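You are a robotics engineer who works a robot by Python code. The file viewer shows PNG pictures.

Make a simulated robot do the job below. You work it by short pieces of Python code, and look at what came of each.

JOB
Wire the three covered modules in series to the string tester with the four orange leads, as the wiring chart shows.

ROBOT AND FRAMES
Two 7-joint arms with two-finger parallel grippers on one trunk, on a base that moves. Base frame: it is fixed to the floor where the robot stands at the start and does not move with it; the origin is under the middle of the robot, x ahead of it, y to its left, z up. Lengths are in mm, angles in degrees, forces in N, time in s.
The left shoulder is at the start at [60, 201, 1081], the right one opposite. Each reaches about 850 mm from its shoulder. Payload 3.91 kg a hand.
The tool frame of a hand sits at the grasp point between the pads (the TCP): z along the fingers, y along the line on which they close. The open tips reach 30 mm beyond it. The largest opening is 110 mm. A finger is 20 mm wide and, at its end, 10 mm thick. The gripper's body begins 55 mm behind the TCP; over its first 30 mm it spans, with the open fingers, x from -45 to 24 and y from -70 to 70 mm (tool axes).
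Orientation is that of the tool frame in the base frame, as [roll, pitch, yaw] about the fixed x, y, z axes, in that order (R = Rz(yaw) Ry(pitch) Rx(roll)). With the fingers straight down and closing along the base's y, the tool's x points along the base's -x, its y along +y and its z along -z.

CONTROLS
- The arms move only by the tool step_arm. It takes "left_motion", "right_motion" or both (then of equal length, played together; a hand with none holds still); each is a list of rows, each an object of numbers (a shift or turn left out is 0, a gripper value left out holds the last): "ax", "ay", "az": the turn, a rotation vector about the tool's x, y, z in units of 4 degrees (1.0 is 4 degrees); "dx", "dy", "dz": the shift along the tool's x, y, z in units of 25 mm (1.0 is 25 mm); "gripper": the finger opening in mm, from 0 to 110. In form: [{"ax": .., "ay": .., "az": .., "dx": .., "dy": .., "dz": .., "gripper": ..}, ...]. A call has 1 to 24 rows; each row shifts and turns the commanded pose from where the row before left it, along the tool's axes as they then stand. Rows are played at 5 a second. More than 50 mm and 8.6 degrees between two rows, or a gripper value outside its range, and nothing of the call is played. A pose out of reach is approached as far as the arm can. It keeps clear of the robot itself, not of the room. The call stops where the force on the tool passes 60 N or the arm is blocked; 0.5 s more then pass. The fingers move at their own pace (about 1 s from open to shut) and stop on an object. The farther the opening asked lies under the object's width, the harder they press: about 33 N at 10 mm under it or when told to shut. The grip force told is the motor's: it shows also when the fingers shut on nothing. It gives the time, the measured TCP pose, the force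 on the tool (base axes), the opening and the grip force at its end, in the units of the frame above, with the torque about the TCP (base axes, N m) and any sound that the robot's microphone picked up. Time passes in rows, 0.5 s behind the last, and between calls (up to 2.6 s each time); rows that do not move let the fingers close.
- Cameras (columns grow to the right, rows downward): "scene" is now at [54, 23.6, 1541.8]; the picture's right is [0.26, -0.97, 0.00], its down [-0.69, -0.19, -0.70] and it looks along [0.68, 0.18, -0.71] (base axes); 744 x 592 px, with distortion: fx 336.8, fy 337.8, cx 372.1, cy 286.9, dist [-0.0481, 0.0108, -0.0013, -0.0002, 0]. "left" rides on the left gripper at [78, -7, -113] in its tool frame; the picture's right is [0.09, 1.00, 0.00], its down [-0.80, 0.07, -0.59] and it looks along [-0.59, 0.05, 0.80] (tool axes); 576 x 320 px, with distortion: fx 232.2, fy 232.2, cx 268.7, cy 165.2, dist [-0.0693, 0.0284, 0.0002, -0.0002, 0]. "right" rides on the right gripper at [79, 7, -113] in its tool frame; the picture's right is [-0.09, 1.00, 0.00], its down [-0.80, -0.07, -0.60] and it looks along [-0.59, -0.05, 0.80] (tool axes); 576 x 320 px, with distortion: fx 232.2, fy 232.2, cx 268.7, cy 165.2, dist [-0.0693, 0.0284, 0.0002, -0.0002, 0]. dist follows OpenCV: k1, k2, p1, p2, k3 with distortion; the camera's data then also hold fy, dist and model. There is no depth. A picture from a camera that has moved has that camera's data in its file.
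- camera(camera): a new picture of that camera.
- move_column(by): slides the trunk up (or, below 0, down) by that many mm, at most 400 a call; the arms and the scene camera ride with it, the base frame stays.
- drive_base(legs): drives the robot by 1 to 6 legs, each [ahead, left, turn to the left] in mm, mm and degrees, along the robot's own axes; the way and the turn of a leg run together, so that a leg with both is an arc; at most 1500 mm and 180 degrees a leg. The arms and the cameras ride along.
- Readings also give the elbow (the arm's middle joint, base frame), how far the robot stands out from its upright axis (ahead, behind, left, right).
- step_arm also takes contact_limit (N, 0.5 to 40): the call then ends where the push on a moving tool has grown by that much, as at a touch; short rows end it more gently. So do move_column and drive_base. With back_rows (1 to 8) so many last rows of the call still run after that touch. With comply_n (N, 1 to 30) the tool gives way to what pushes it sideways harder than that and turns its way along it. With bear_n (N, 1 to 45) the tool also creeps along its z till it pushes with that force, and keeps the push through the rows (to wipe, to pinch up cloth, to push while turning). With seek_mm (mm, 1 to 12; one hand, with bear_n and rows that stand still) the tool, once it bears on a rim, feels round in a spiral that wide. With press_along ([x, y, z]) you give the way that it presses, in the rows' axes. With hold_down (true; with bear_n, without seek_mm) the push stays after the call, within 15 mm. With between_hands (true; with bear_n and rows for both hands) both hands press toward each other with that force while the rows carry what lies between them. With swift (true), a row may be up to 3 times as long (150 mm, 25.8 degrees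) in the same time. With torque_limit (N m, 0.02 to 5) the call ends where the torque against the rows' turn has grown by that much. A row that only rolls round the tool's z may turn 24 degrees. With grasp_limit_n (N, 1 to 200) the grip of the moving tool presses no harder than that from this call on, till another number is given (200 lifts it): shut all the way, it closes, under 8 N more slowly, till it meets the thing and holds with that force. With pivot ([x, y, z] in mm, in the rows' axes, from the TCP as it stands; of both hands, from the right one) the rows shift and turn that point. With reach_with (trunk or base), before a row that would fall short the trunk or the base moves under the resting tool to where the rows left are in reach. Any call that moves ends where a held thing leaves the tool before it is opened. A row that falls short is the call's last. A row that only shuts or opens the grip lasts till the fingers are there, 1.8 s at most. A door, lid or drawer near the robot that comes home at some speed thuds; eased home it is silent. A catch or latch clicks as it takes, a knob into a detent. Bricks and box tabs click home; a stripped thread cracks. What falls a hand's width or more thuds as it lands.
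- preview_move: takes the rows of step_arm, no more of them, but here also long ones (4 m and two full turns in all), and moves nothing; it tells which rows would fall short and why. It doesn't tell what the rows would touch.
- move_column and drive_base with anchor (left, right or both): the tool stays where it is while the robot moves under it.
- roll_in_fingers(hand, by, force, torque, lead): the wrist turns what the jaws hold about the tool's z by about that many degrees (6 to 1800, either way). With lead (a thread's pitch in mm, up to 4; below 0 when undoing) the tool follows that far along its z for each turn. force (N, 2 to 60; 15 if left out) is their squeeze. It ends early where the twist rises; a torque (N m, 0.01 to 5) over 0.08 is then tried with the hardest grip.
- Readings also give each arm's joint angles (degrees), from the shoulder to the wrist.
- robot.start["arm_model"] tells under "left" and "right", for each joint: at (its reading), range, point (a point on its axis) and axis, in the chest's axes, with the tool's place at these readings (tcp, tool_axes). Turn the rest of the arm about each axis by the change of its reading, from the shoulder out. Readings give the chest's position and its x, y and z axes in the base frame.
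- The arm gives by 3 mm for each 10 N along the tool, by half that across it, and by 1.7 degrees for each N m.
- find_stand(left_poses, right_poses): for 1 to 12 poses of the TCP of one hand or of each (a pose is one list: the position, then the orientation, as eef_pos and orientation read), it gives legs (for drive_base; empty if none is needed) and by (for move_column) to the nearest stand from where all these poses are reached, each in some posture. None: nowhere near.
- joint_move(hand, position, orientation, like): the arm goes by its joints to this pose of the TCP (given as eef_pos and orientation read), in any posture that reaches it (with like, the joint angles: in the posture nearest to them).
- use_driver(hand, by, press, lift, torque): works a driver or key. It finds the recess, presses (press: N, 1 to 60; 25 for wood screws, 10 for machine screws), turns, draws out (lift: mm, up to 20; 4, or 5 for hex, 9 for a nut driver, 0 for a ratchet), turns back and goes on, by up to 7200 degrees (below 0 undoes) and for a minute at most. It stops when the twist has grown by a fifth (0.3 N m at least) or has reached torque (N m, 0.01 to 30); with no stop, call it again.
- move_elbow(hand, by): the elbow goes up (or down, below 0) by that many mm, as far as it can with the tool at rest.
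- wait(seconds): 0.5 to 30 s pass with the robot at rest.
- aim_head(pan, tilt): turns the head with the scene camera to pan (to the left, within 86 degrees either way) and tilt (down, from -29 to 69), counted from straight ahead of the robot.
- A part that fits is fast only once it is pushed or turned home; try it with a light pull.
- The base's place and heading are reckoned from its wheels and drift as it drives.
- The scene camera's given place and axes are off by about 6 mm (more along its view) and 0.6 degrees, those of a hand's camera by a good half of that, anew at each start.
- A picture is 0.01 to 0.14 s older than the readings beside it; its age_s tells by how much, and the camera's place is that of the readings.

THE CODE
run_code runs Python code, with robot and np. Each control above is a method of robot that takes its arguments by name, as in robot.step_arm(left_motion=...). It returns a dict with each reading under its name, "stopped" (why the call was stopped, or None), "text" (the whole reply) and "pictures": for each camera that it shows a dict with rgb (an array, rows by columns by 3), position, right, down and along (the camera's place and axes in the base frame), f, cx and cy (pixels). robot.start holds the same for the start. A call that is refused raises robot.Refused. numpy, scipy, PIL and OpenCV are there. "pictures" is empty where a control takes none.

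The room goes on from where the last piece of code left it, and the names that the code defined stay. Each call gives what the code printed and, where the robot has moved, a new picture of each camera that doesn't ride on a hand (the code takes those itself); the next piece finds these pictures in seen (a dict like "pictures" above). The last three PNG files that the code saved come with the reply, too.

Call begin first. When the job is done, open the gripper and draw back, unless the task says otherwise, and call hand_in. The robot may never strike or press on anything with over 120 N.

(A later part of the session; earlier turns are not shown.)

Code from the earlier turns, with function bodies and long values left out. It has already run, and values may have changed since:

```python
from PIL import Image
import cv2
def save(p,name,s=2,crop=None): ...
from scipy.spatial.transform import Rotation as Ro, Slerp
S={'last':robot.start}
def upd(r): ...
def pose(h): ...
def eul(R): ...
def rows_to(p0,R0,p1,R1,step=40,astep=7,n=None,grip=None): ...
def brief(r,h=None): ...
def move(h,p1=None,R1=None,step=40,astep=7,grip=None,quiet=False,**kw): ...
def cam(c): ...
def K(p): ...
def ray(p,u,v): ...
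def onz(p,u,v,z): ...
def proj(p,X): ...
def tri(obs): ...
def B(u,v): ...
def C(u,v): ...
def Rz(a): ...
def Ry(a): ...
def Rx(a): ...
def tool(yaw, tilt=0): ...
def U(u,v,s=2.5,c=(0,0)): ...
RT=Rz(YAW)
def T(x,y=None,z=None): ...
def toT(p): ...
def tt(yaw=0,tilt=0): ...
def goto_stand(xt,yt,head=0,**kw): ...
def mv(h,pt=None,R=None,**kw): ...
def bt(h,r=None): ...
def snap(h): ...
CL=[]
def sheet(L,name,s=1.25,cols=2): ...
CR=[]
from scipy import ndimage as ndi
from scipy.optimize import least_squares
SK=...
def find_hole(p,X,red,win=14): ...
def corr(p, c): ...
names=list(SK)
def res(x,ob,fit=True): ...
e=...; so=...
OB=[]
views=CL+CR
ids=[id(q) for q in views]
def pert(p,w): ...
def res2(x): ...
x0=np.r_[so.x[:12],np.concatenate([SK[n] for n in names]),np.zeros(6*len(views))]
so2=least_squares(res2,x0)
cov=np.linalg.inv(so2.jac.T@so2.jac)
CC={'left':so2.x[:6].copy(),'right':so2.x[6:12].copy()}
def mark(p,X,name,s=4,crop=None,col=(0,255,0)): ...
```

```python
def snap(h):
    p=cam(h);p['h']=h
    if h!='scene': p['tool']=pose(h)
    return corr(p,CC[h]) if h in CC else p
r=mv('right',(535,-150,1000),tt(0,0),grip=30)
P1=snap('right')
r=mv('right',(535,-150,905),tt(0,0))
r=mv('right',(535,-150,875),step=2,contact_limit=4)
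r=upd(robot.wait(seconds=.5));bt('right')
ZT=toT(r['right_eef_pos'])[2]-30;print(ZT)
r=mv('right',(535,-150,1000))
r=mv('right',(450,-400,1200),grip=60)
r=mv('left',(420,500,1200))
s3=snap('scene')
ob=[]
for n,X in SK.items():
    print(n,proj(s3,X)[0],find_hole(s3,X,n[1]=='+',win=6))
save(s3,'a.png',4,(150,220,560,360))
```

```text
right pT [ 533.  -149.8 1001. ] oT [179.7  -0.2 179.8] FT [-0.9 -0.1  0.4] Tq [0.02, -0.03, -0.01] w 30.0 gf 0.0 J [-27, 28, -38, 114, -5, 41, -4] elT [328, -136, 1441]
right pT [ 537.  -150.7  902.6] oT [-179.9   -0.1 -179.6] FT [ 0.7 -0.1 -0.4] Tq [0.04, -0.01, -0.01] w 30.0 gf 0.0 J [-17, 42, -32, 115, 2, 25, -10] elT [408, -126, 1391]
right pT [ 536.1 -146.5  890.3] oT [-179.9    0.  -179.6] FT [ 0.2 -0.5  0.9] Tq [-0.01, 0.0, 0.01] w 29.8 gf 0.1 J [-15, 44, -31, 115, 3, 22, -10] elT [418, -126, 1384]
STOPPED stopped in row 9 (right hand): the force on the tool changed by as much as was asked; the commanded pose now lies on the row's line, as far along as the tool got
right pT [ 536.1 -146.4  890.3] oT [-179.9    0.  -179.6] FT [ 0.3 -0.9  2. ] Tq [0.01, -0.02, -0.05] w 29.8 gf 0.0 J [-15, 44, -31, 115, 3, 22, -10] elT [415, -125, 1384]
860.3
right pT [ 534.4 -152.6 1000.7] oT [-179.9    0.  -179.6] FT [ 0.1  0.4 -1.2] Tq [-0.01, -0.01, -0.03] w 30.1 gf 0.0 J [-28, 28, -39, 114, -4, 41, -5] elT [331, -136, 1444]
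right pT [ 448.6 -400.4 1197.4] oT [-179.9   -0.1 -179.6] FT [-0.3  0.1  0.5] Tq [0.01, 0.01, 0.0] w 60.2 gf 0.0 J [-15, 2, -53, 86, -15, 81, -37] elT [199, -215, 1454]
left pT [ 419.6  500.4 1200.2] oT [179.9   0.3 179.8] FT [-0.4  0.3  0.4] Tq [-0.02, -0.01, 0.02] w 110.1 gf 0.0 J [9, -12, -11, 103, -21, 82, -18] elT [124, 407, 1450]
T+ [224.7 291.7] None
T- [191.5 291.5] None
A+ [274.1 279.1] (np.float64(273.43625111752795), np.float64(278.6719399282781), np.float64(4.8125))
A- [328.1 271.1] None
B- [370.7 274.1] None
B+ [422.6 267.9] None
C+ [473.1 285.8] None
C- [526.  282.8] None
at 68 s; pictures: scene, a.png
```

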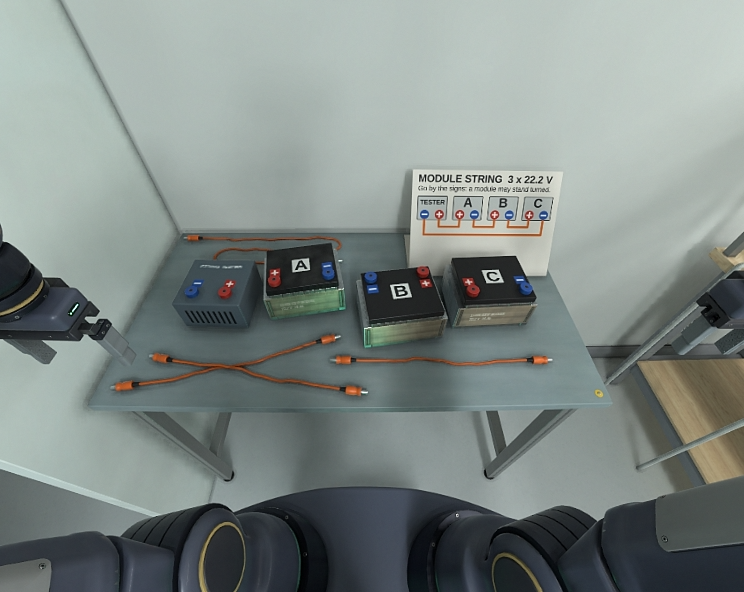

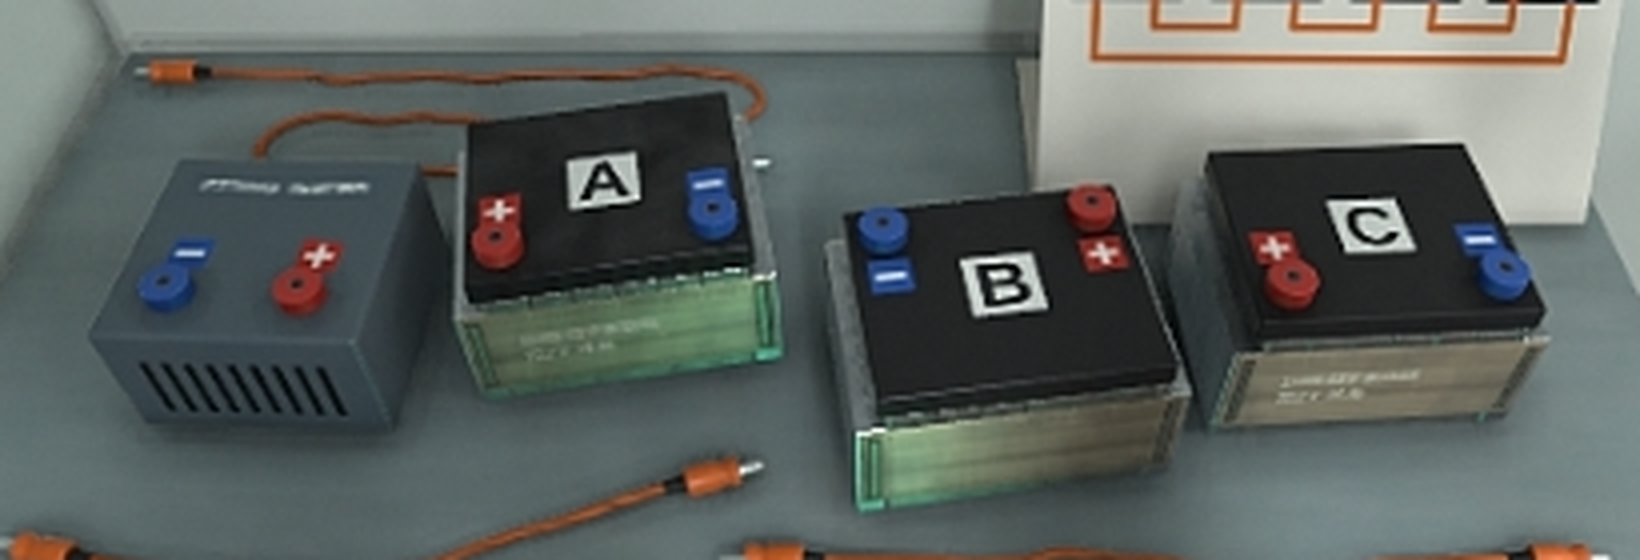

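```python
ZT=860.
c0=(150,220)
px={'T-':(166,284),'T+':(297,286),'A+':(497,236),'A-':(713,208),'B-':(884,221),'B+':(1094,200),'C+':(1293,277),'C-':(1507,271)}
def rs(c): 
    q=corr(s3,c);return np.r_[np.concatenate([(proj(q,SK[n])[0]-U(*px[n],4,c0))/.3 for n in px]),c[:3]/[4,4,7],c[3:]/.5]
o=least_squares(rs,np.zeros(6));print(np.round(o.x,2).tolist(),np.abs(o.fun[:16]).max()*.3)
CC['scene']=o.x;s3=corr(s3,o.x)
def ortho(p,z,name,xr=(440,1120),yr=(-480,800),k=1.2,polys=()):
    xs=np.arange(xr[1],xr[0],-1/k);ys=np.arange(yr[1],yr[0],-1/k)
    Y,X=np.meshgrid(ys,xs);P=np.stack([X,Y,X*0+z],-1).reshape(-1,3)@RT.T
    uv=proj(p,P).reshape(X.shape+(2,)).astype(np.float32)
    a=cv2.remap(p['rgb'],uv[...,0],uv[...,1],cv2.INTER_CUBIC)
    f=lambda x,y:(int((yr[1]-y)*k),int((xr[1]-x)*k))
    for x in range(int(np.ceil(xr[0]/100)*100),xr[1],100):
        cv2.putText(a,str(x),(2,f(x,0)[1]),0,.45,(255,255,0),1)
        for y in range(int(np.ceil(yr[0]/100)*100),yr[1],100): cv2.drawMarker(a,f(x,y),(255,255,0),cv2.MARKER_CROSS,7,1)
    for y in range(int(np.ceil(yr[0]/100)*100),yr[1],100): cv2.putText(a,str(y),(f(0,y)[0]-12,12),0,.45,(255,255,0),1)
    for pl in polys: cv2.polylines(a,[np.array([f(*q[:2]) for q in pl],np.int32)],True,(0,255,255),1)
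    if name: Image.fromarray(a).save(name)
    return a
BOX={}
for n,z,cs in [('T',959,[(180,160),(417,162),(355,343),(90,335)]),('A',974,[(468,123),(725,93),(750,245),(467,283)]),('B',974,[(843,213),(1113,185),(1176,358),(877,392)]),('C',974,[(1207,152),(1465,143),(1545,303),(1262,320)])]:
    BOX[n]=np.array([toT(onz(s3,*U(*q,4,c0),z)) for q in cs]);print(n,BOX[n].round().tolist())
for n,q in dict(Bfl=(857,512),Bfr=(1168,468),Afl=(485,398),Afr=(782,360),Cfl=(1210,430),Cfr=(1505,417),Tfl=(148,424),Tfr=(392,430),chR=(1588,222)).items(): print(n,toT(onz(s3,*U(*q,4,c0),860)))
ortho(s3,868,'a.png',polys=BOX.values());
```

```text
[1.47, -3.41, 2.17, 0.01, -0.07, -0.9] 0.7634594240217893
T [[847.0, 584.0, 959.0], [848.0, 419.0, 959.0], [691.0, 419.0, 959.0], [693.0, 584.0, 959.0]]
A [[871.0, 386.0, 974.0], [905.0, 213.0, 974.0], [761.0, 184.0, 974.0], [727.0, 355.0, 974.0]]
B [[790.0, 127.0, 974.0], [819.0, -49.0, 974.0], [676.0, -71.0, 974.0], [649.0, 103.0, 974.0]]
C [[852.0, -116.0, 974.0], [865.0, -295.0, 974.0], [722.0, -305.0, 974.0], [706.0, -127.0, 974.0]]
Bfl [639.7 115.3 860. ]
Bfr [675.4 -85.5 860. ]
Afl [723.7 368.  860. ]
Afr [759.8 170.  860. ]
Cfl [ 705.6 -117.3  860. ]
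Cfr [ 718.3 -320.   860. ]
Tfl [697.4 589.7 860. ]
Tfr [696.4 424.4 860. ]
chR [ 902.4 -439.7  860. ]
at 68 s; pictures: a.png
```

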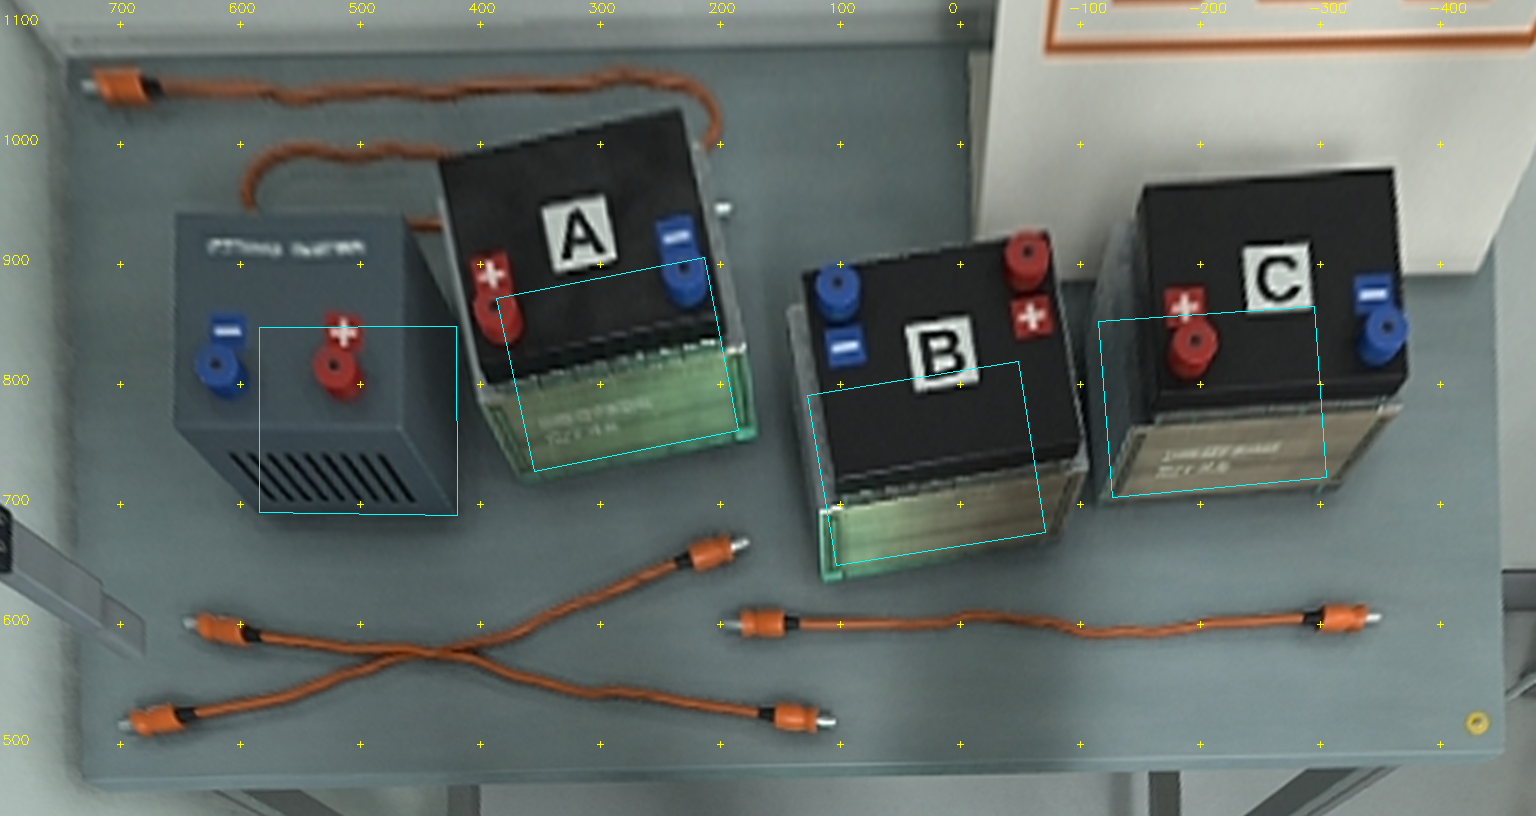

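```python
def boxpts(x,y,z,n=5):
    return np.array([[a,b,c] for a in np.linspace(*x,n) for b in np.linspace(*y,2*n) for c in np.linspace(*z,n)])
def handpts(w=50):
    P=[boxpts((-45,24),(-70,70),(-85,-55)),boxpts((-50,35),(-70,70),(-135,-85)),boxpts((55,102),(-30,30),(-145,-95))]
    P.append(np.array([[55*np.cos(a),55*np.sin(a),z] for a in np.linspace(0,6.28,16) for z in np.linspace(-260,-135,7)]))
    return np.vstack(P)
HP=handpts()
def grow(b,m):
    c=b[:,:2].mean(0);e1=b[1,:2]-b[0,:2]+b[2,:2]-b[3,:2];e2=b[0,:2]-b[3,:2]+b[1,:2]-b[2,:2]
    l1=np.linalg.norm(e1)/4;e1=e1/np.linalg.norm(e1);l2=np.linalg.norm(e2)/4;e2=np.array([-e1[1],e1[0]])
    return c,e1,e2,l1+m[0],l2+m[1],b[0,2]
OBX={n:grow(b,(0,0) if n=='T' else (12,6)) for n,b in BOX.items()}
XW,YW=1085,755
def clear(pt,R,P=None):
    P=(HP if P is None else P)@(RT.T@R).T+np.array(pt,float);out={}
    for n,(c,e1,e2,l1,l2,z) in OBX.items():
        q=np.stack([np.abs((P[:,:2]-c)@e1)-l1,np.abs((P[:,:2]-c)@e2)-l2,P[:,2]-z],1)
        out[n]=(np.linalg.norm(np.maximum(q,0),axis=1)+np.minimum(q.max(1),0)).min()
    out['tab']=P[:,2].min()-860;out['back']=XW-P[:,0].max();out['wall']=YW-P[:,1].max()
    return {k:int(v) for k,v in out.items() if v<60}
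def gpt(a,h=8):
    # point of the tool on the plug's axis, for a grasp tilt a (deg), h above the fingers' lowest corner
    s,c=np.sin(np.radians(a)),np.cos(np.radians(a))
    return np.array([-10+h*s,0,30-h*c])
def axis_t(a): return np.array([np.cos(np.radians(a)),0,np.sin(np.radians(a))])
def grasp_pose(cx,cy,psi,a,dz=0,h=8.5):
    R=tt(psi+180,-a);return np.array([cx,cy,870+dz])-RT.T@R@gpt(a,h),R
def fine(h,pt,R,tol=.6,n=4,quiet=False,**kw):
    for i in range(n):
        r=upd(robot.wait(seconds=.5));p,Rm=pose(h)
        e=np.linalg.norm(T(pt)-p);ea=np.linalg.norm(Ro.from_matrix(Rm.T@R).as_rotvec(degrees=True))
        if e<tol and ea<.45: break
        r=move(h,T(pt),R if ea>.35 else Rm,quiet=True,**kw)
        if r['stopped']: break
    if not quiet: bt(h)
    return S['last']
def prev(h,pt,R):
    p0,R0=pose(h);rows=rows_to(p0,R0,T(pt),R,n=8);t=robot.preview_move(**{h+'_motion':rows})['text'];print(t)
for a in (45,30,20,10): print(a,'p3a',clear(*grasp_pose(601,160,90,a)),'p3b',clear(*grasp_pose(605,-318,-90,a)))
pt,R=grasp_pose(605,-318,-90,45,70)
r=mv('right',(560,-300,1100),tt(45,-20),grip=50)
r=mv('right',pt,R);fine('right',pt,R)
P=snap('right');mark(P,[T(605,-318,870)],'a.png',2.5);
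```

```text
45 p3a {'B': -25, 'tab': 36} p3b {'C': 29, 'tab': 36}
30 p3a {'B': -26, 'tab': 57} p3b {'C': 31, 'tab': 57}
20 p3a {'B': -26} p3b {'C': 34}
10 p3a {'B': -12} p3b {'C': 36}
right pT [ 558.3 -300.  1103. ] oT [-179.8  -20.  -135. ] FT [-0.2 -0.5  0.2] Tq [-0.0, -0.03, -0.02] w 50.3 gf 0.1 J [-20, 29, -44, 88, -18, 73, -58] elT [342, -153, 1432]
right pT [ 607.7 -303.3  958.4] oT [-179.9  -44.7  -90.2] FT [ 0.8 -0.4 -0.1] Tq [-0.02, 0.0, -0.01] w 50.3 gf 0.1 J [-24, 55, -47, 99, -48, 39, -56] elT [447, -64, 1354]
right pT [ 605.2 -303.5  959.1] oT [-179.9  -44.7  -90.2] FT [-0.3  0.   0.5] Tq [0.01, 0.01, -0.04] w 50.3 gf 0.0 J [-24, 55, -48, 100, -47, 38, -57] elT [444, -62, 1355]
at 76 s; pictures: scene, a.png
```

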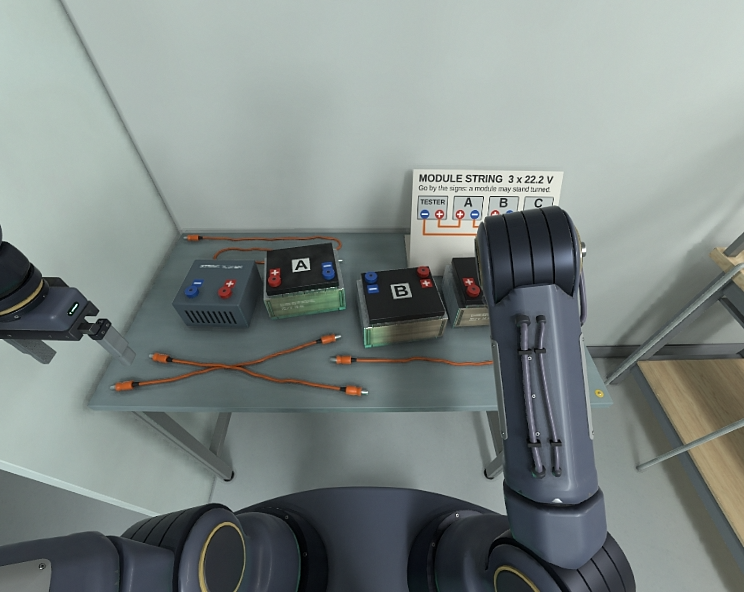

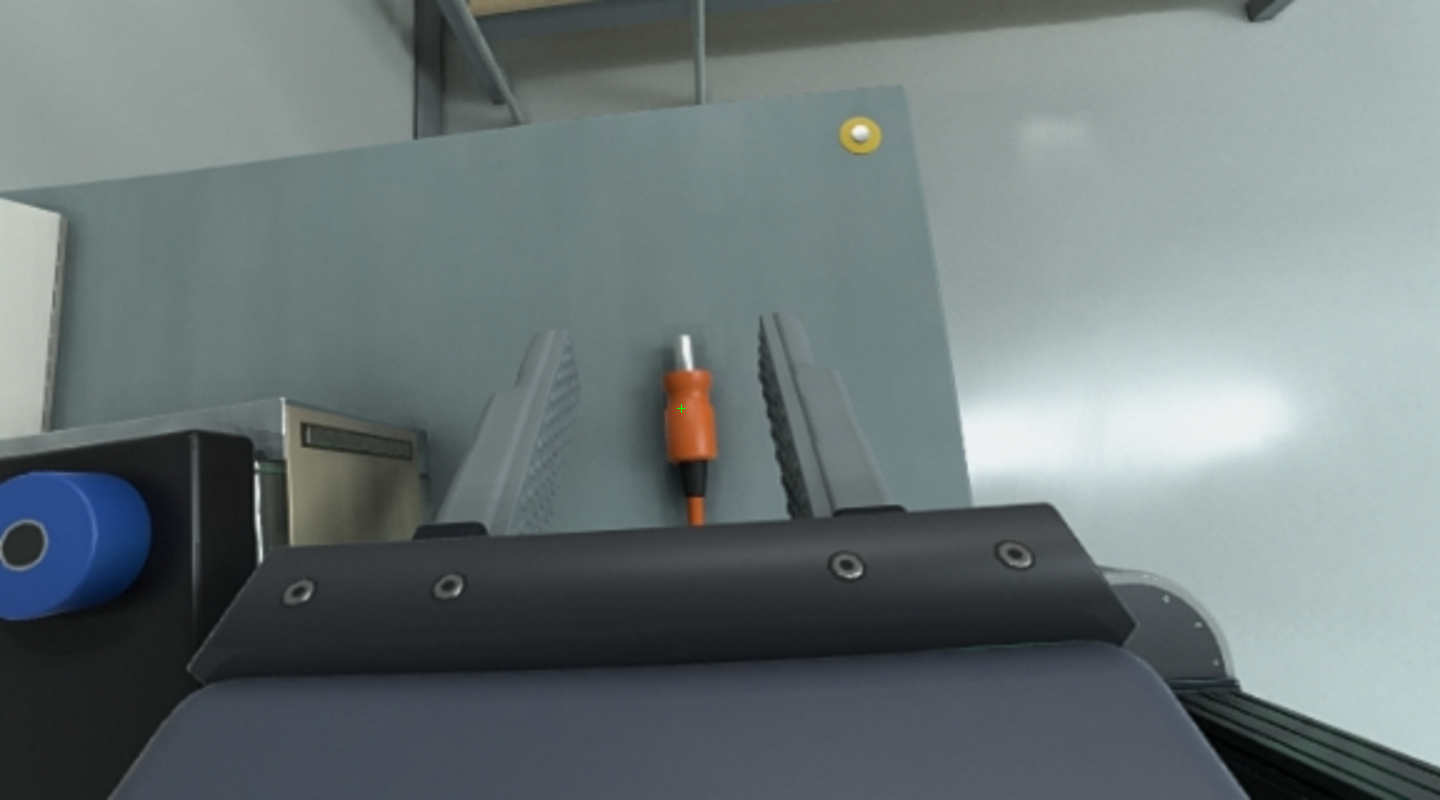

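```python
def orange(a):
    a=a.astype(float);return (a[...,0]-a[...,2]>55)&(a[...,1]>0.27*a[...,0])&(a[...,1]<0.75*a[...,0])&(a[...,1]-a[...,2]>12)
def find_plug(p,cx,cy,psi,z=870,name=None,W=70):
    k=4;xr=(int(cx-W),int(cx+W));yr=(int(cy-W),int(cy+W))
    xs=np.arange(xr[1],xr[0],-1/k);ys=np.arange(yr[1],yr[0],-1/k)
    Y,X=np.meshgrid(ys,xs);Pp=np.stack([X,Y,X*0+z],-1).reshape(-1,3)@RT.T
    uv=proj(p,Pp).reshape(X.shape+(2,)).astype(np.float32)
    a=cv2.remap(p['rgb'],uv[...,0],uv[...,1],cv2.INTER_CUBIC)
    m=orange(a).astype(np.uint8);m=cv2.morphologyEx(m,cv2.MORPH_CLOSE,np.ones((7,7),np.uint8));m=ndi.binary_fill_holes(m)
    core=cv2.morphologyEx(m.astype(np.uint8),cv2.MORPH_OPEN,cv2.getStructuringElement(cv2.MORPH_ELLIPSE,(12*k,12*k)))
    m=m&(cv2.dilate(core,cv2.getStructuringElement(cv2.MORPH_ELLIPSE,(6*k,6*k)))>0)
    lab,n=ndi.label(m);best=min(range(1,n+1),key=lambda i:np.hypot(X[lab==i].mean()-cx,Y[lab==i].mean()-cy))
    Q=np.stack([X[lab==best],Y[lab==best]],1);c=Q.mean(0);w,v=np.linalg.eigh(np.cov((Q-c).T));d=v[:,1]
    if d@[np.cos(np.radians(psi)),np.sin(np.radians(psi))]<0:d=-d
    s=(Q-c)@d;t=(Q-c)@[-d[1],d[0]];lo,hi=np.percentile(s,[.5,99.5]);mid=c+d*(lo+hi)/2
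    ps=np.degrees(np.arctan2(d[1],d[0]));print('plug mid',mid,'psi %.1f len %.1f wid %.1f'%(ps,hi-lo,np.ptp(t)))
    for ss in(-18,-6,18,34):
        q=mid+d*ss;cv2.drawMarker(a,(int((yr[1]-q[1])*k),int((xr[1]-q[0])*k)),(0,255,0),cv2.MARKER_CROSS,9,1)
    if name: Image.fromarray(a).save(name)
    return mid,d,ps
mid,d,ps=find_plug(P,605,-322,-90,name='a.png')
g=mid-5*d
pt,R=grasp_pose(*g,ps,45,12);r=mv('right',pt,R,step=20);fine('right',pt,R)
P=snap('right');mid,d,ps=find_plug(P,*mid,ps,name='b.png');mark(P,[T(*g,870)],'c.png',2.5);
```

```text
plug mid [ 601.5 -315. ] psi -89.6 len 35.0 wid 18.3
right pT [ 601.1 -296.2  899.9] oT [179.9 -45.3 -89.6] FT [-0.4  0.4 -0.9] Tq [-0.01, 0.01, 0.01] w 50.3 gf 0.1 J [-23, 65, -48, 99, -48, 32, -49] elT [472, -42, 1311]
right pT [ 601.  -295.8  901.9] oT [179.9 -45.2 -89.6] FT [-0.1  0.   0. ] Tq [-0.03, -0.02, -0.02] w 50.3 gf 0.2 J [-23, 65, -48, 99, -48, 32, -49] elT [477, -41, 1312]
plug mid [ 602.8 -317. ] psi -90.2 len 35.0 wid 18.0
at 81 s; pictures: scene, a.png, b.png, c.png
```

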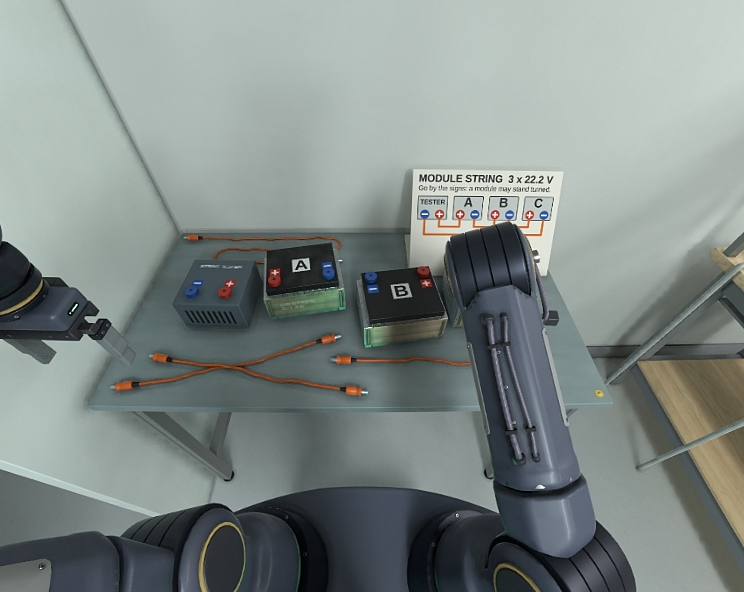

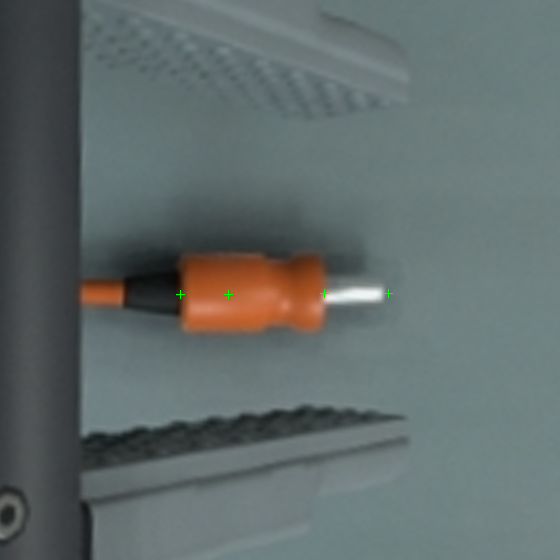

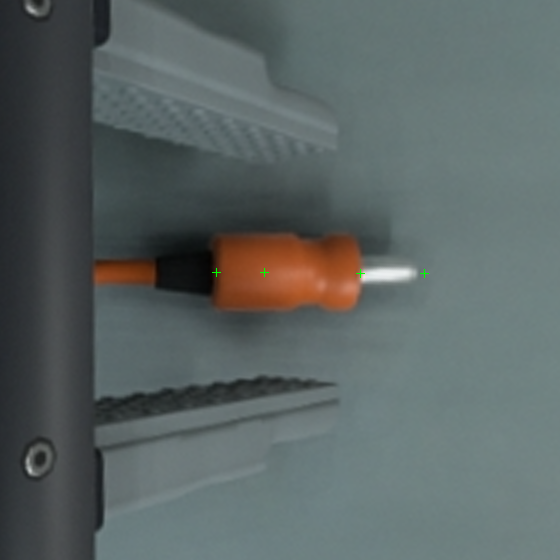

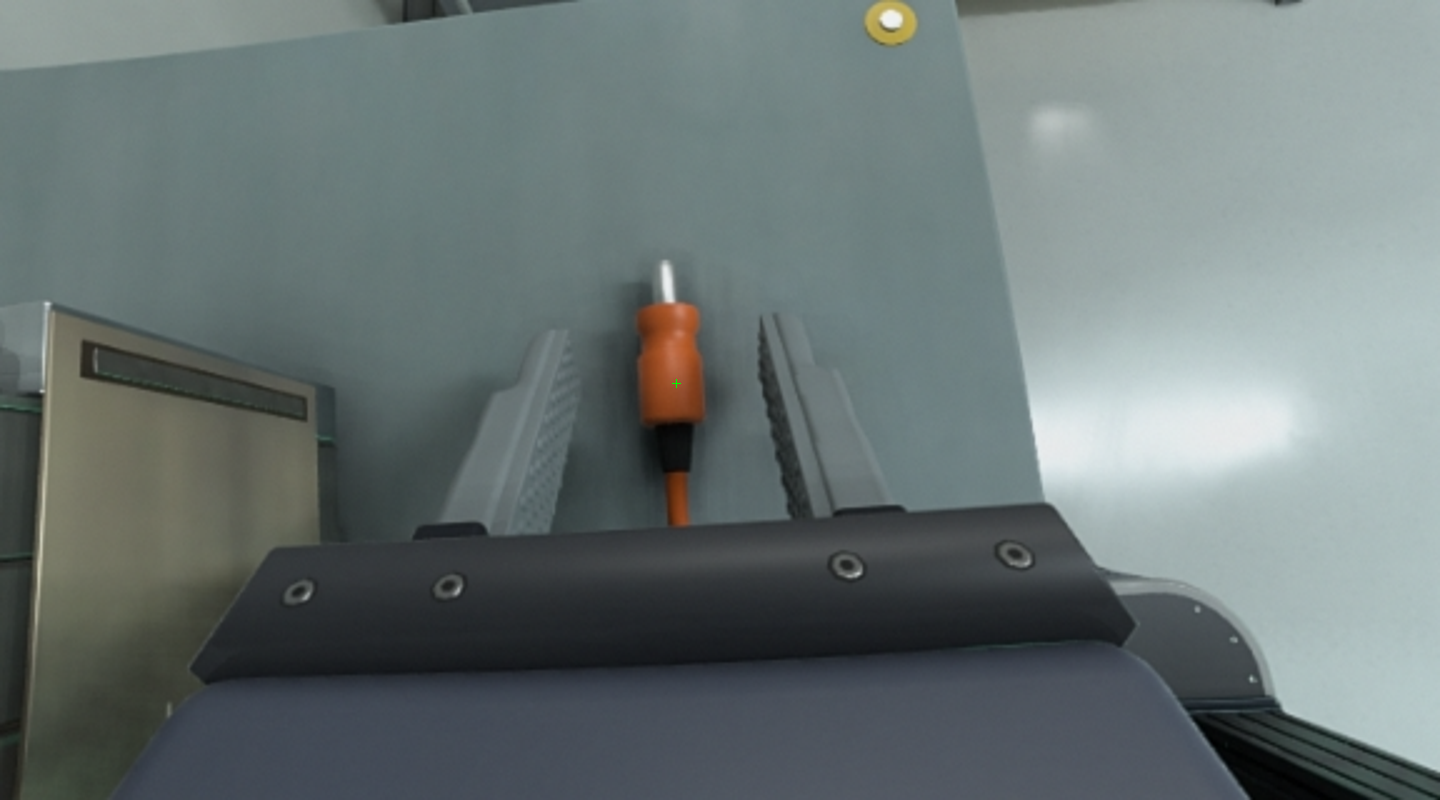

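```python
g=mid-6*d
pt,R=grasp_pose(*g,ps,45,4);fine('right',pt,R)
r=mv('right',pt-[0,0,8],step=1,contact_limit=3)
r=upd(robot.wait(seconds=.5));bt('right')
p=toT(r['right_eef_pos']);print('corner z',(pose('right')[0]+pose('right')[1]@[-10,0,30])[2])
r=mv('right',p+[0,0,.8])
def grip(h,w,n=1,**kw):
    r=upd(robot.step_arm(**{h+'_motion':[{'gripper':float(w)}]*n},**kw));bt(h);return r
r=grip('right',0)
r=upd(robot.wait(seconds=.5));bt('right')
P=snap('right');save(P,'a.png',6,(180,70,360,220))
```

```text
right pT [ 602.7 -298.   894.4] oT [179.8 -44.8 -90.1] FT [ 0.2  1.  -0.7] Tq [0.02, 0.01, 0.0] w 50.3 gf 0.1 J [-21, 66, -47, 98, -47, 32, -49] elT [476, -45, 1304]
right pT [ 603.1 -296.7  888.1] oT [-180.   -44.9  -90.3] FT [-0.2 -1.   1.8] Tq [-0.07, -0.06, -0.01] w 50.3 gf 0.0 J [-21, 67, -47, 98, -47, 32, -48] elT [478, -43, 1300]
STOPPED stopped in row 8 (right hand): the force on the tool changed by as much as was asked; the commanded pose now lies on the row's line, as far along as the tool got
right pT [ 603.1 -296.7  888.1] oT [-180.   -44.9  -90.3] FT [-0.3 -1.2  1.4] Tq [-0.07, -0.06, -0.05] w 50.3 gf 0.1 J [-21, 67, -47, 98, -47, 32, -48] elT [478, -43, 1300]
corner z 859.7910891614773
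right pT [ 603.7 -296.1  888.8] oT [179.8 -44.7 -90.1] FT [0.  0.8 0.6] Tq [0.0, 0.01, -0.01] w 50.3 gf 0.0 J [-21, 66, -47, 98, -47, 32, -49] elT [482, -43, 1299]
right pT [ 604.  -296.   889.3] oT [179.9 -44.7 -90.2] FT [-0.3  0.2  0. ] Tq [-0.02, -0.04, 0.0] w 17.0 gf 32.7 J [-21, 66, -47, 98, -48, 32, -48] elT [477, -44, 1302]
right pT [ 604.  -297.8  889.5] oT [179.9 -44.7 -90.2] FT [ 0.1 -0.8  1.2] Tq [0.04, -0.02, -0.01] w 17.0 gf 33.2 J [-21, 66, -47, 98, -48, 32, -48] elT [477, -44, 1302]
at 90 s; pictures: scene, a.png
```

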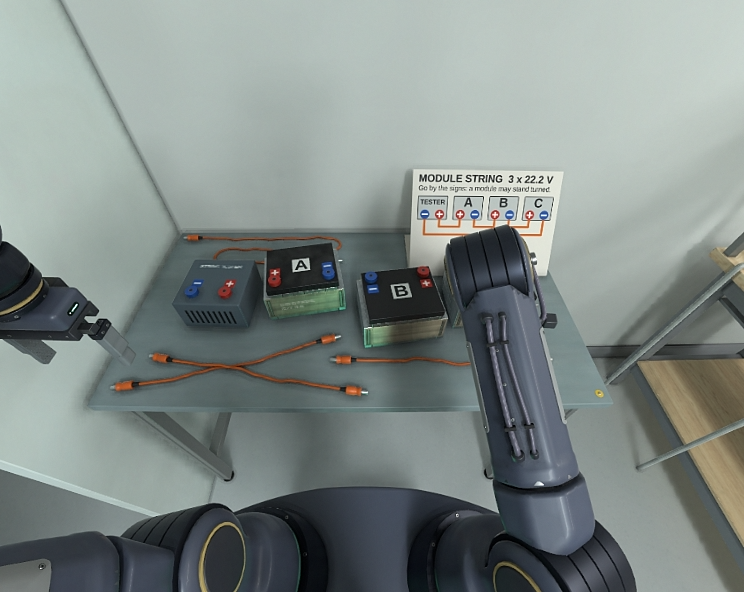

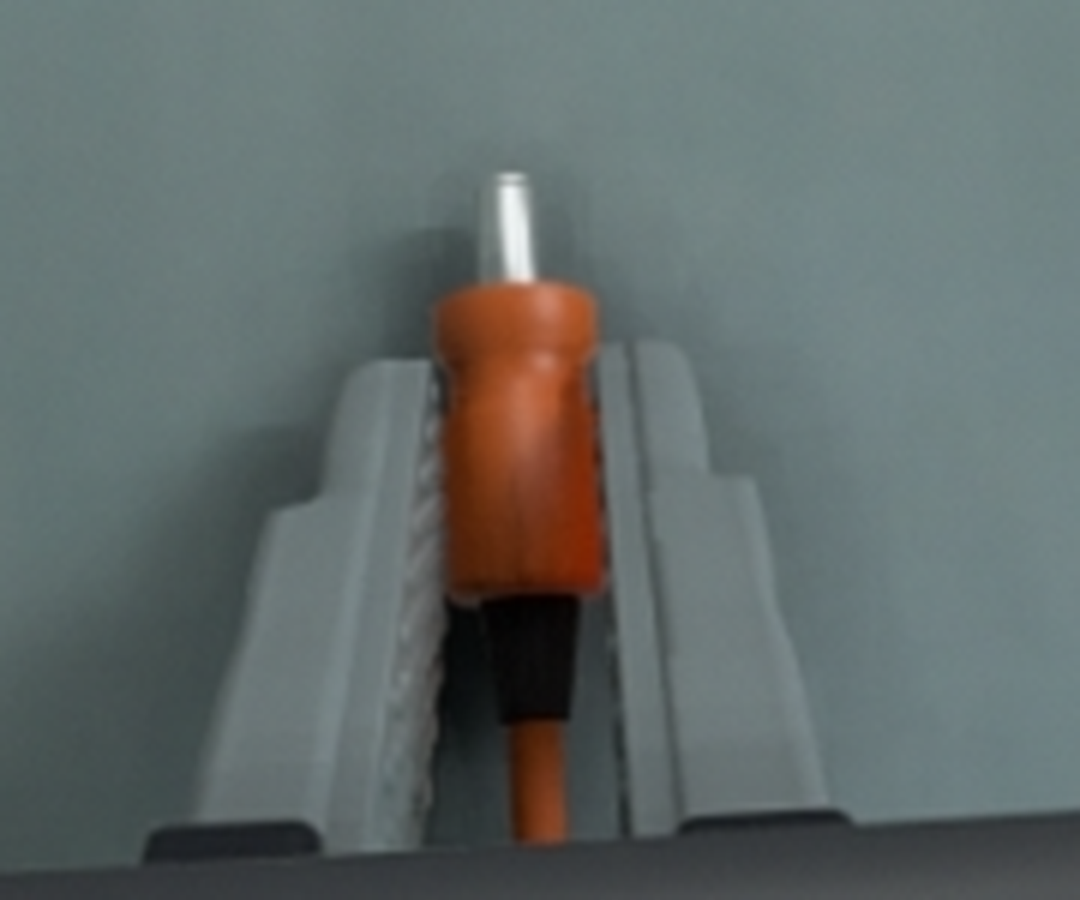

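```python
REF={'right':P}
def where(h): 
    p,R=pose(h);return toT(p),R
p,R=where('right')
r=mv('right',(590,-270,1000),step=25)
r=mv('right',(570,-170,1060),tt(45,0),step=25,astep=5)
r=mv('right',(580,-120,1080),tt(10,30),step=25,astep=5)
P=snap('right');save(P,'a.png',2.5);save(P,'b.png',6,(180,70,360,220))
s=snap('scene');save(s,'c.png',4,(280,200,620,430))
```

```text
right pT [ 588.1 -267.9  999.9] oT [179.9 -44.7 -90.2] FT [0.6 1.  0.7] Tq [0.01, -0.04, 0.0] w 17.0 gf 32.9 J [-32, 49, -48, 104, -47, 44, -56] elT [409, -53, 1390]
right pT [ 571.1 -171.3 1058.2] oT [-179.6   -0.2 -135. ] FT [-0.5 -1.4 -1. ] Tq [-0.03, 0.01, 0.02] w 17.0 gf 33.3 J [-25, 24, -36, 103, -8, 55, -48] elT [315, -152, 1448]
right pT [ 578.4 -119.  1082.8] oT [ 179.4   30.1 -170.4] FT [-0.  -0.1 -1.4] Tq [-0.04, -0.0, 0.03] w 17.0 gf 32.8 J [-44, 13, -48, 122, -8, 20, -9] elT [240, -167, 1464]
at 97 s; pictures: scene, a.png, b.png, c.png
```

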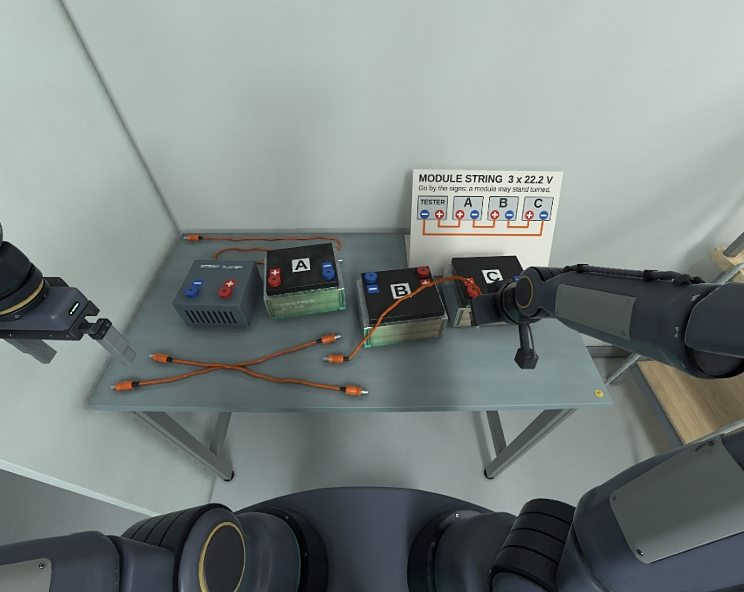

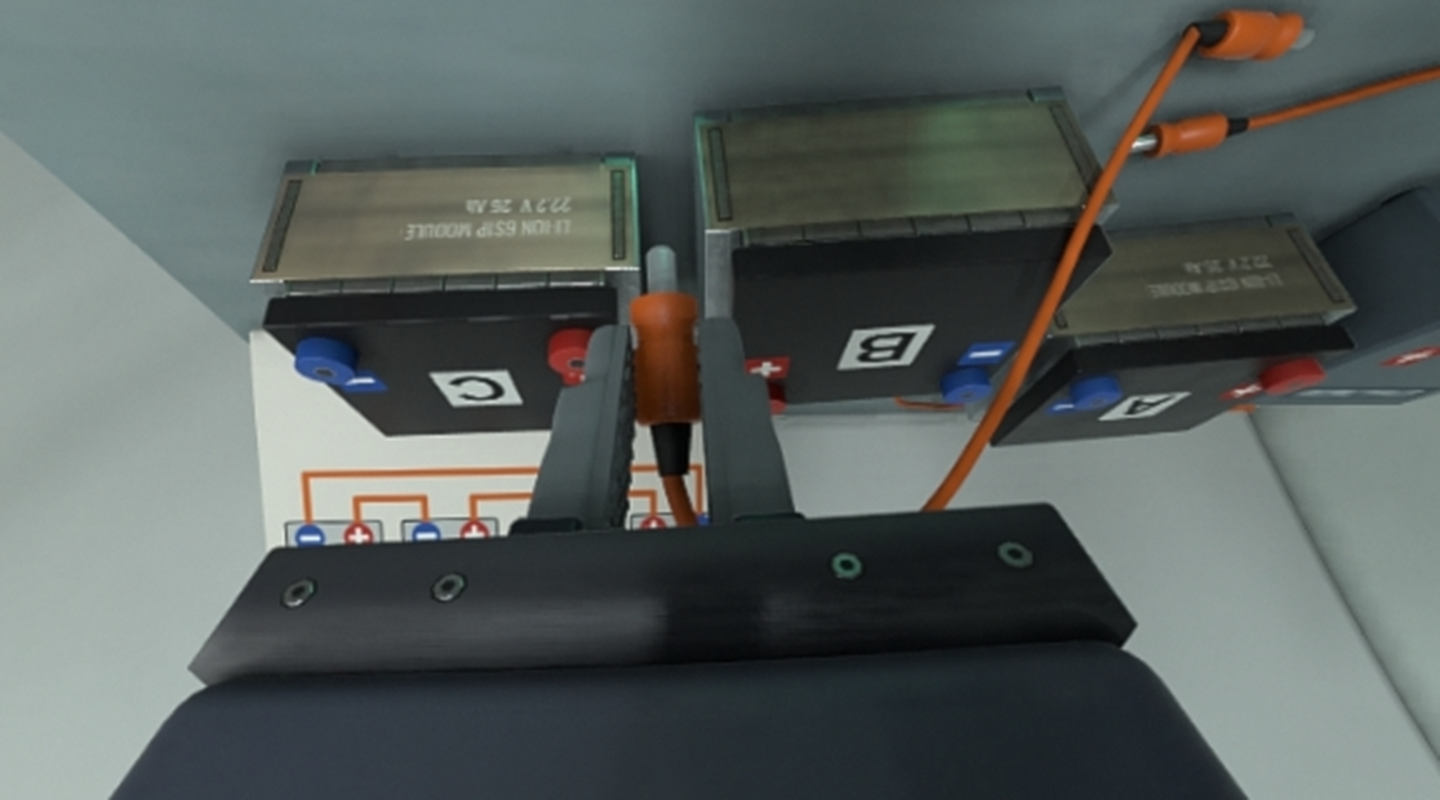

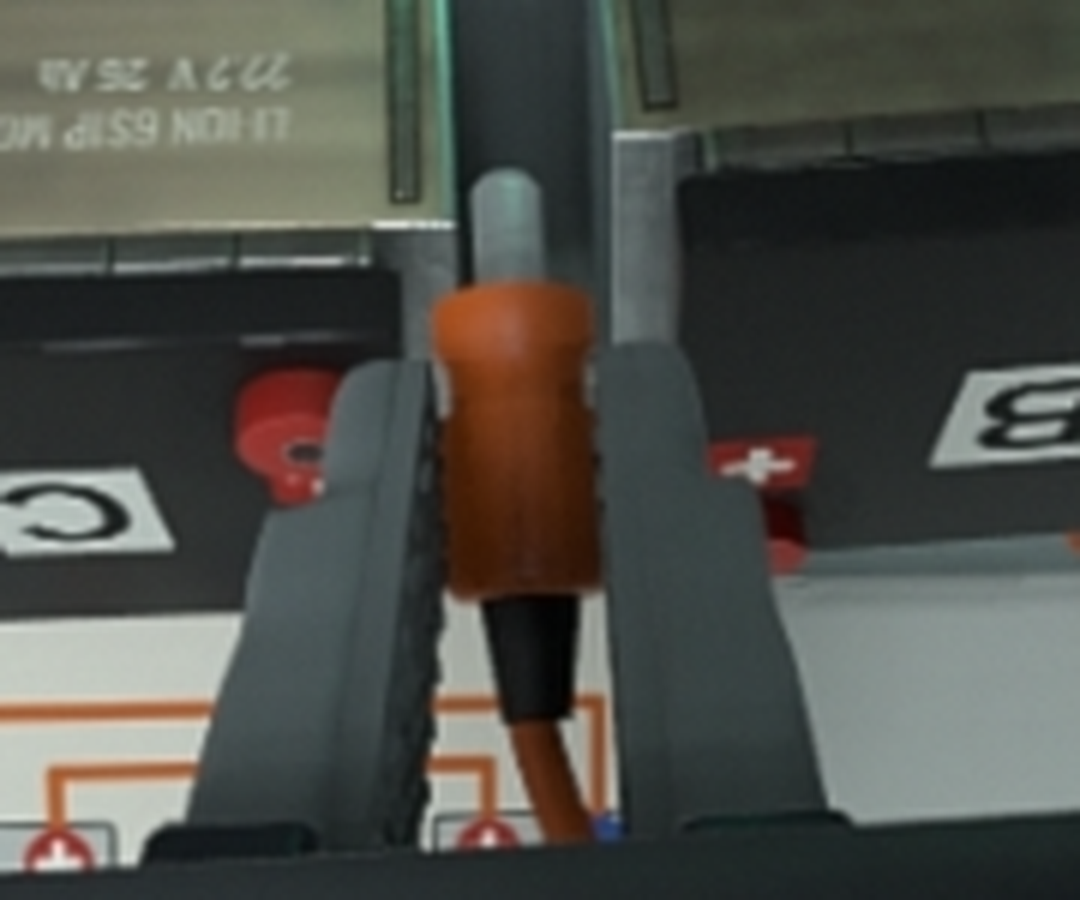

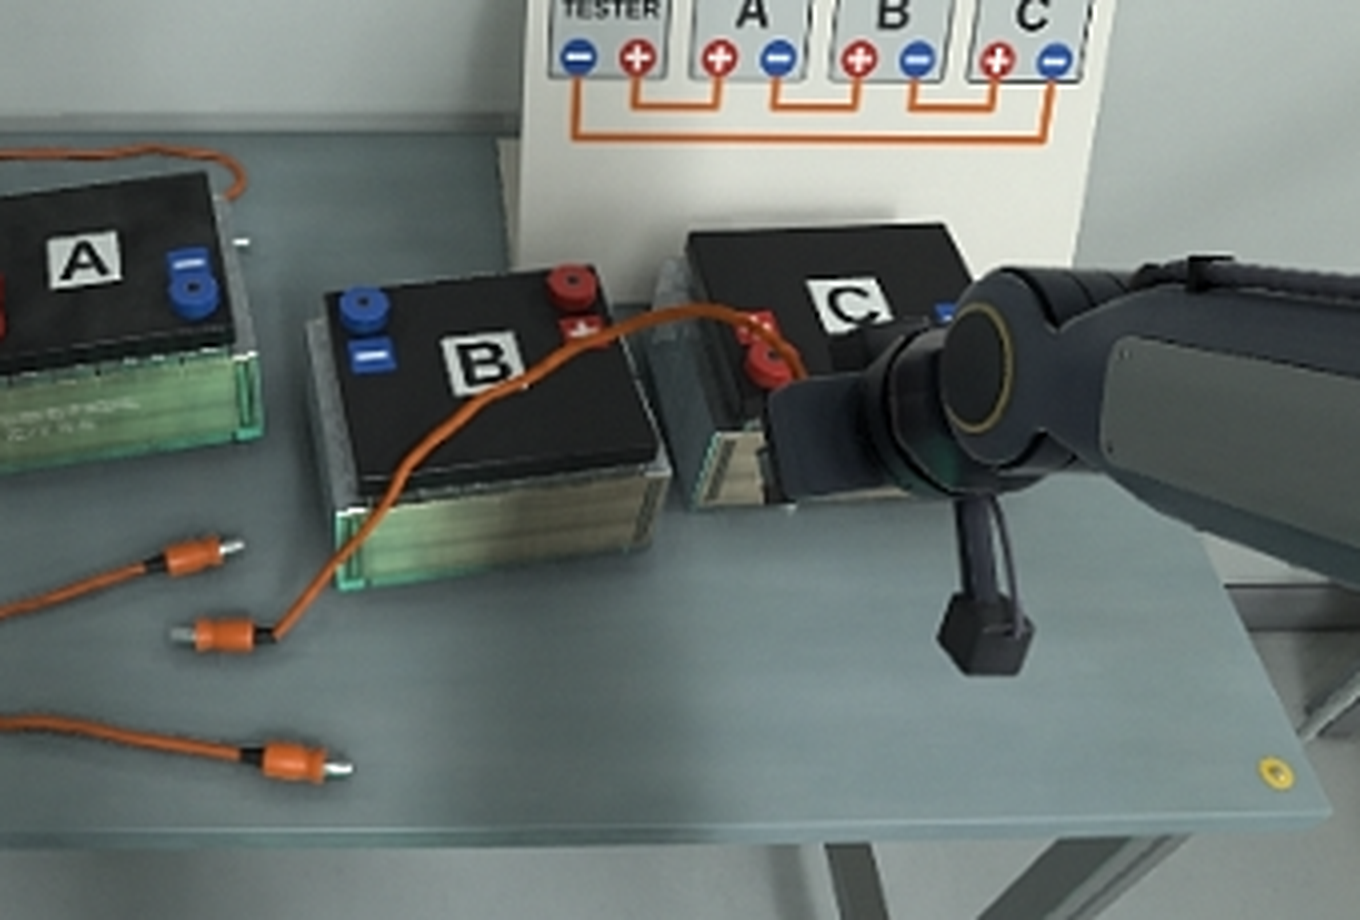

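```python
r=mv('right',(575,-220,1010),tt(60,-10),step=25,astep=5)
r=mv('right',(580,-260,930),tt(88,-35),step=20,astep=5)
print(clear((580,-190,925),tt(88,-35)))
r=mv('right',(580,-190,925),tt(88,-35),step=10)
s=snap('scene');ortho(s,868,'a.png',polys=BOX.values());
```

```text
right pT [ 578.2 -220.9 1009.2] oT [-179.8  -10.3 -119.8] FT [-0.6 -1.  -0.8] Tq [0.01, 0.03, 0.03] w 17.0 gf 33.6 J [-17, 33, -34, 100, -15, 52, -62] elT [364, -153, 1420]
right pT [ 578.1 -260.6  928.4] oT [179.7 -35.  -91.6] FT [ 0.2  0.6 -0.1] Tq [-0.03, -0.02, 0.03] w 17.0 gf 33.2 J [-25, 54, -45, 105, -39, 34, -59] elT [437, -63, 1359]
{'B': 22, 'C': 46}
right pT [ 581.8 -189.   927.5] oT [-179.7  -35.   -92.5] FT [-0.6 -0.4  0.4] Tq [-0.03, 0.04, 0.02] w 17.0 gf 33.0 J [-32, 57, -41, 105, -35, 39, -53] elT [427, -24, 1361]
at 104 s; pictures: scene, a.png
```

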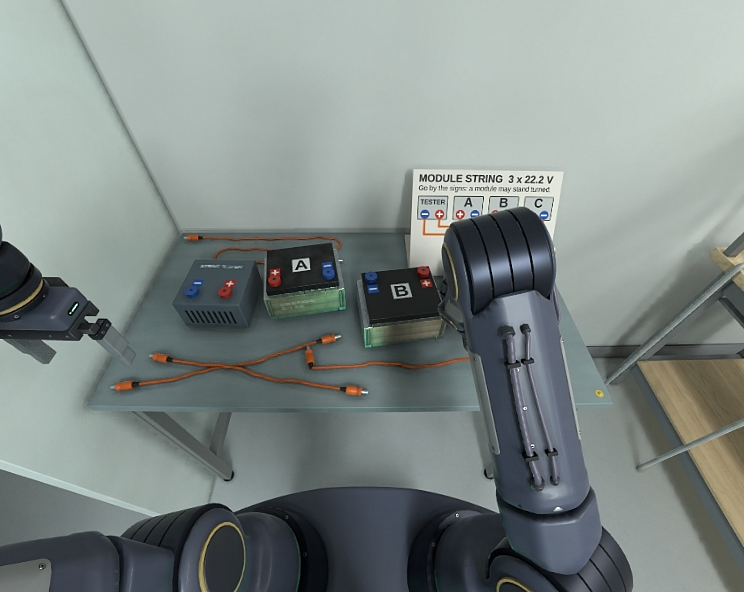

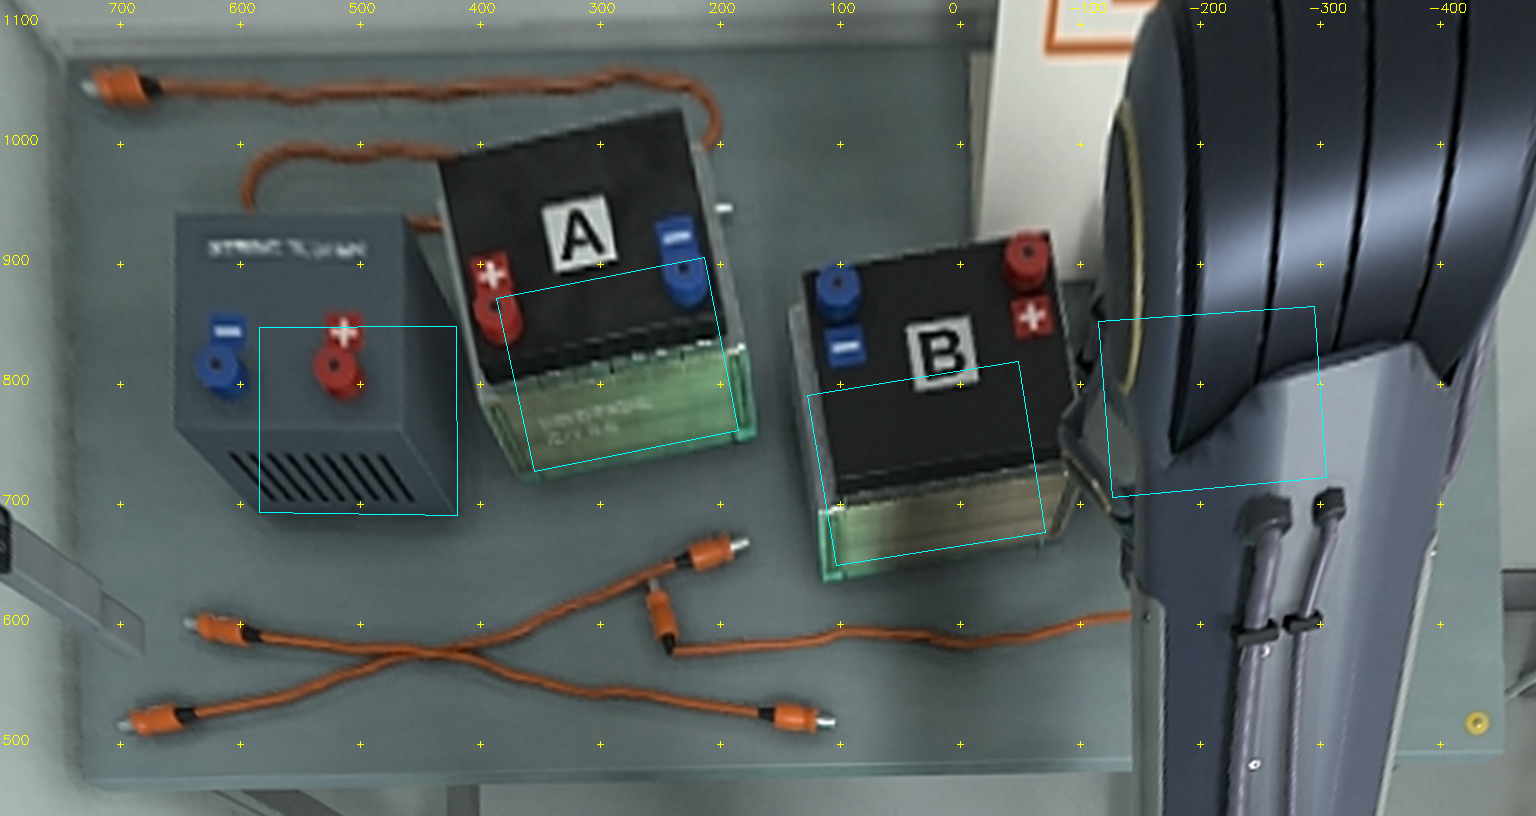

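```python
r=mv('right',(580,-222,925),tt(88,-35),step=8)
s=snap('scene');mid,d,ps=find_plug(s,600,240,45,name='a.png')
for a in (45,35,25): print(a,clear(*grasp_pose(*mid,ps,a)))
```

```text
right pT [ 579.1 -220.5  923.7] oT [-179.9  -35.   -91.9] FT [ 0.1 -0.4 -0.3] Tq [0.01, 0.01, 0.02] w 17.0 gf 33.2 J [-29, 56, -43, 106, -37, 35, -55] elT [433, -39, 1362]
plug mid [606.8 235.9] psi 50.4 len 37.9 wid 19.8
45 {'B': 33, 'tab': 36}
35 {'B': 33, 'tab': 51}
25 {'B': 33}
at 106 s; pictures: scene, a.png
```

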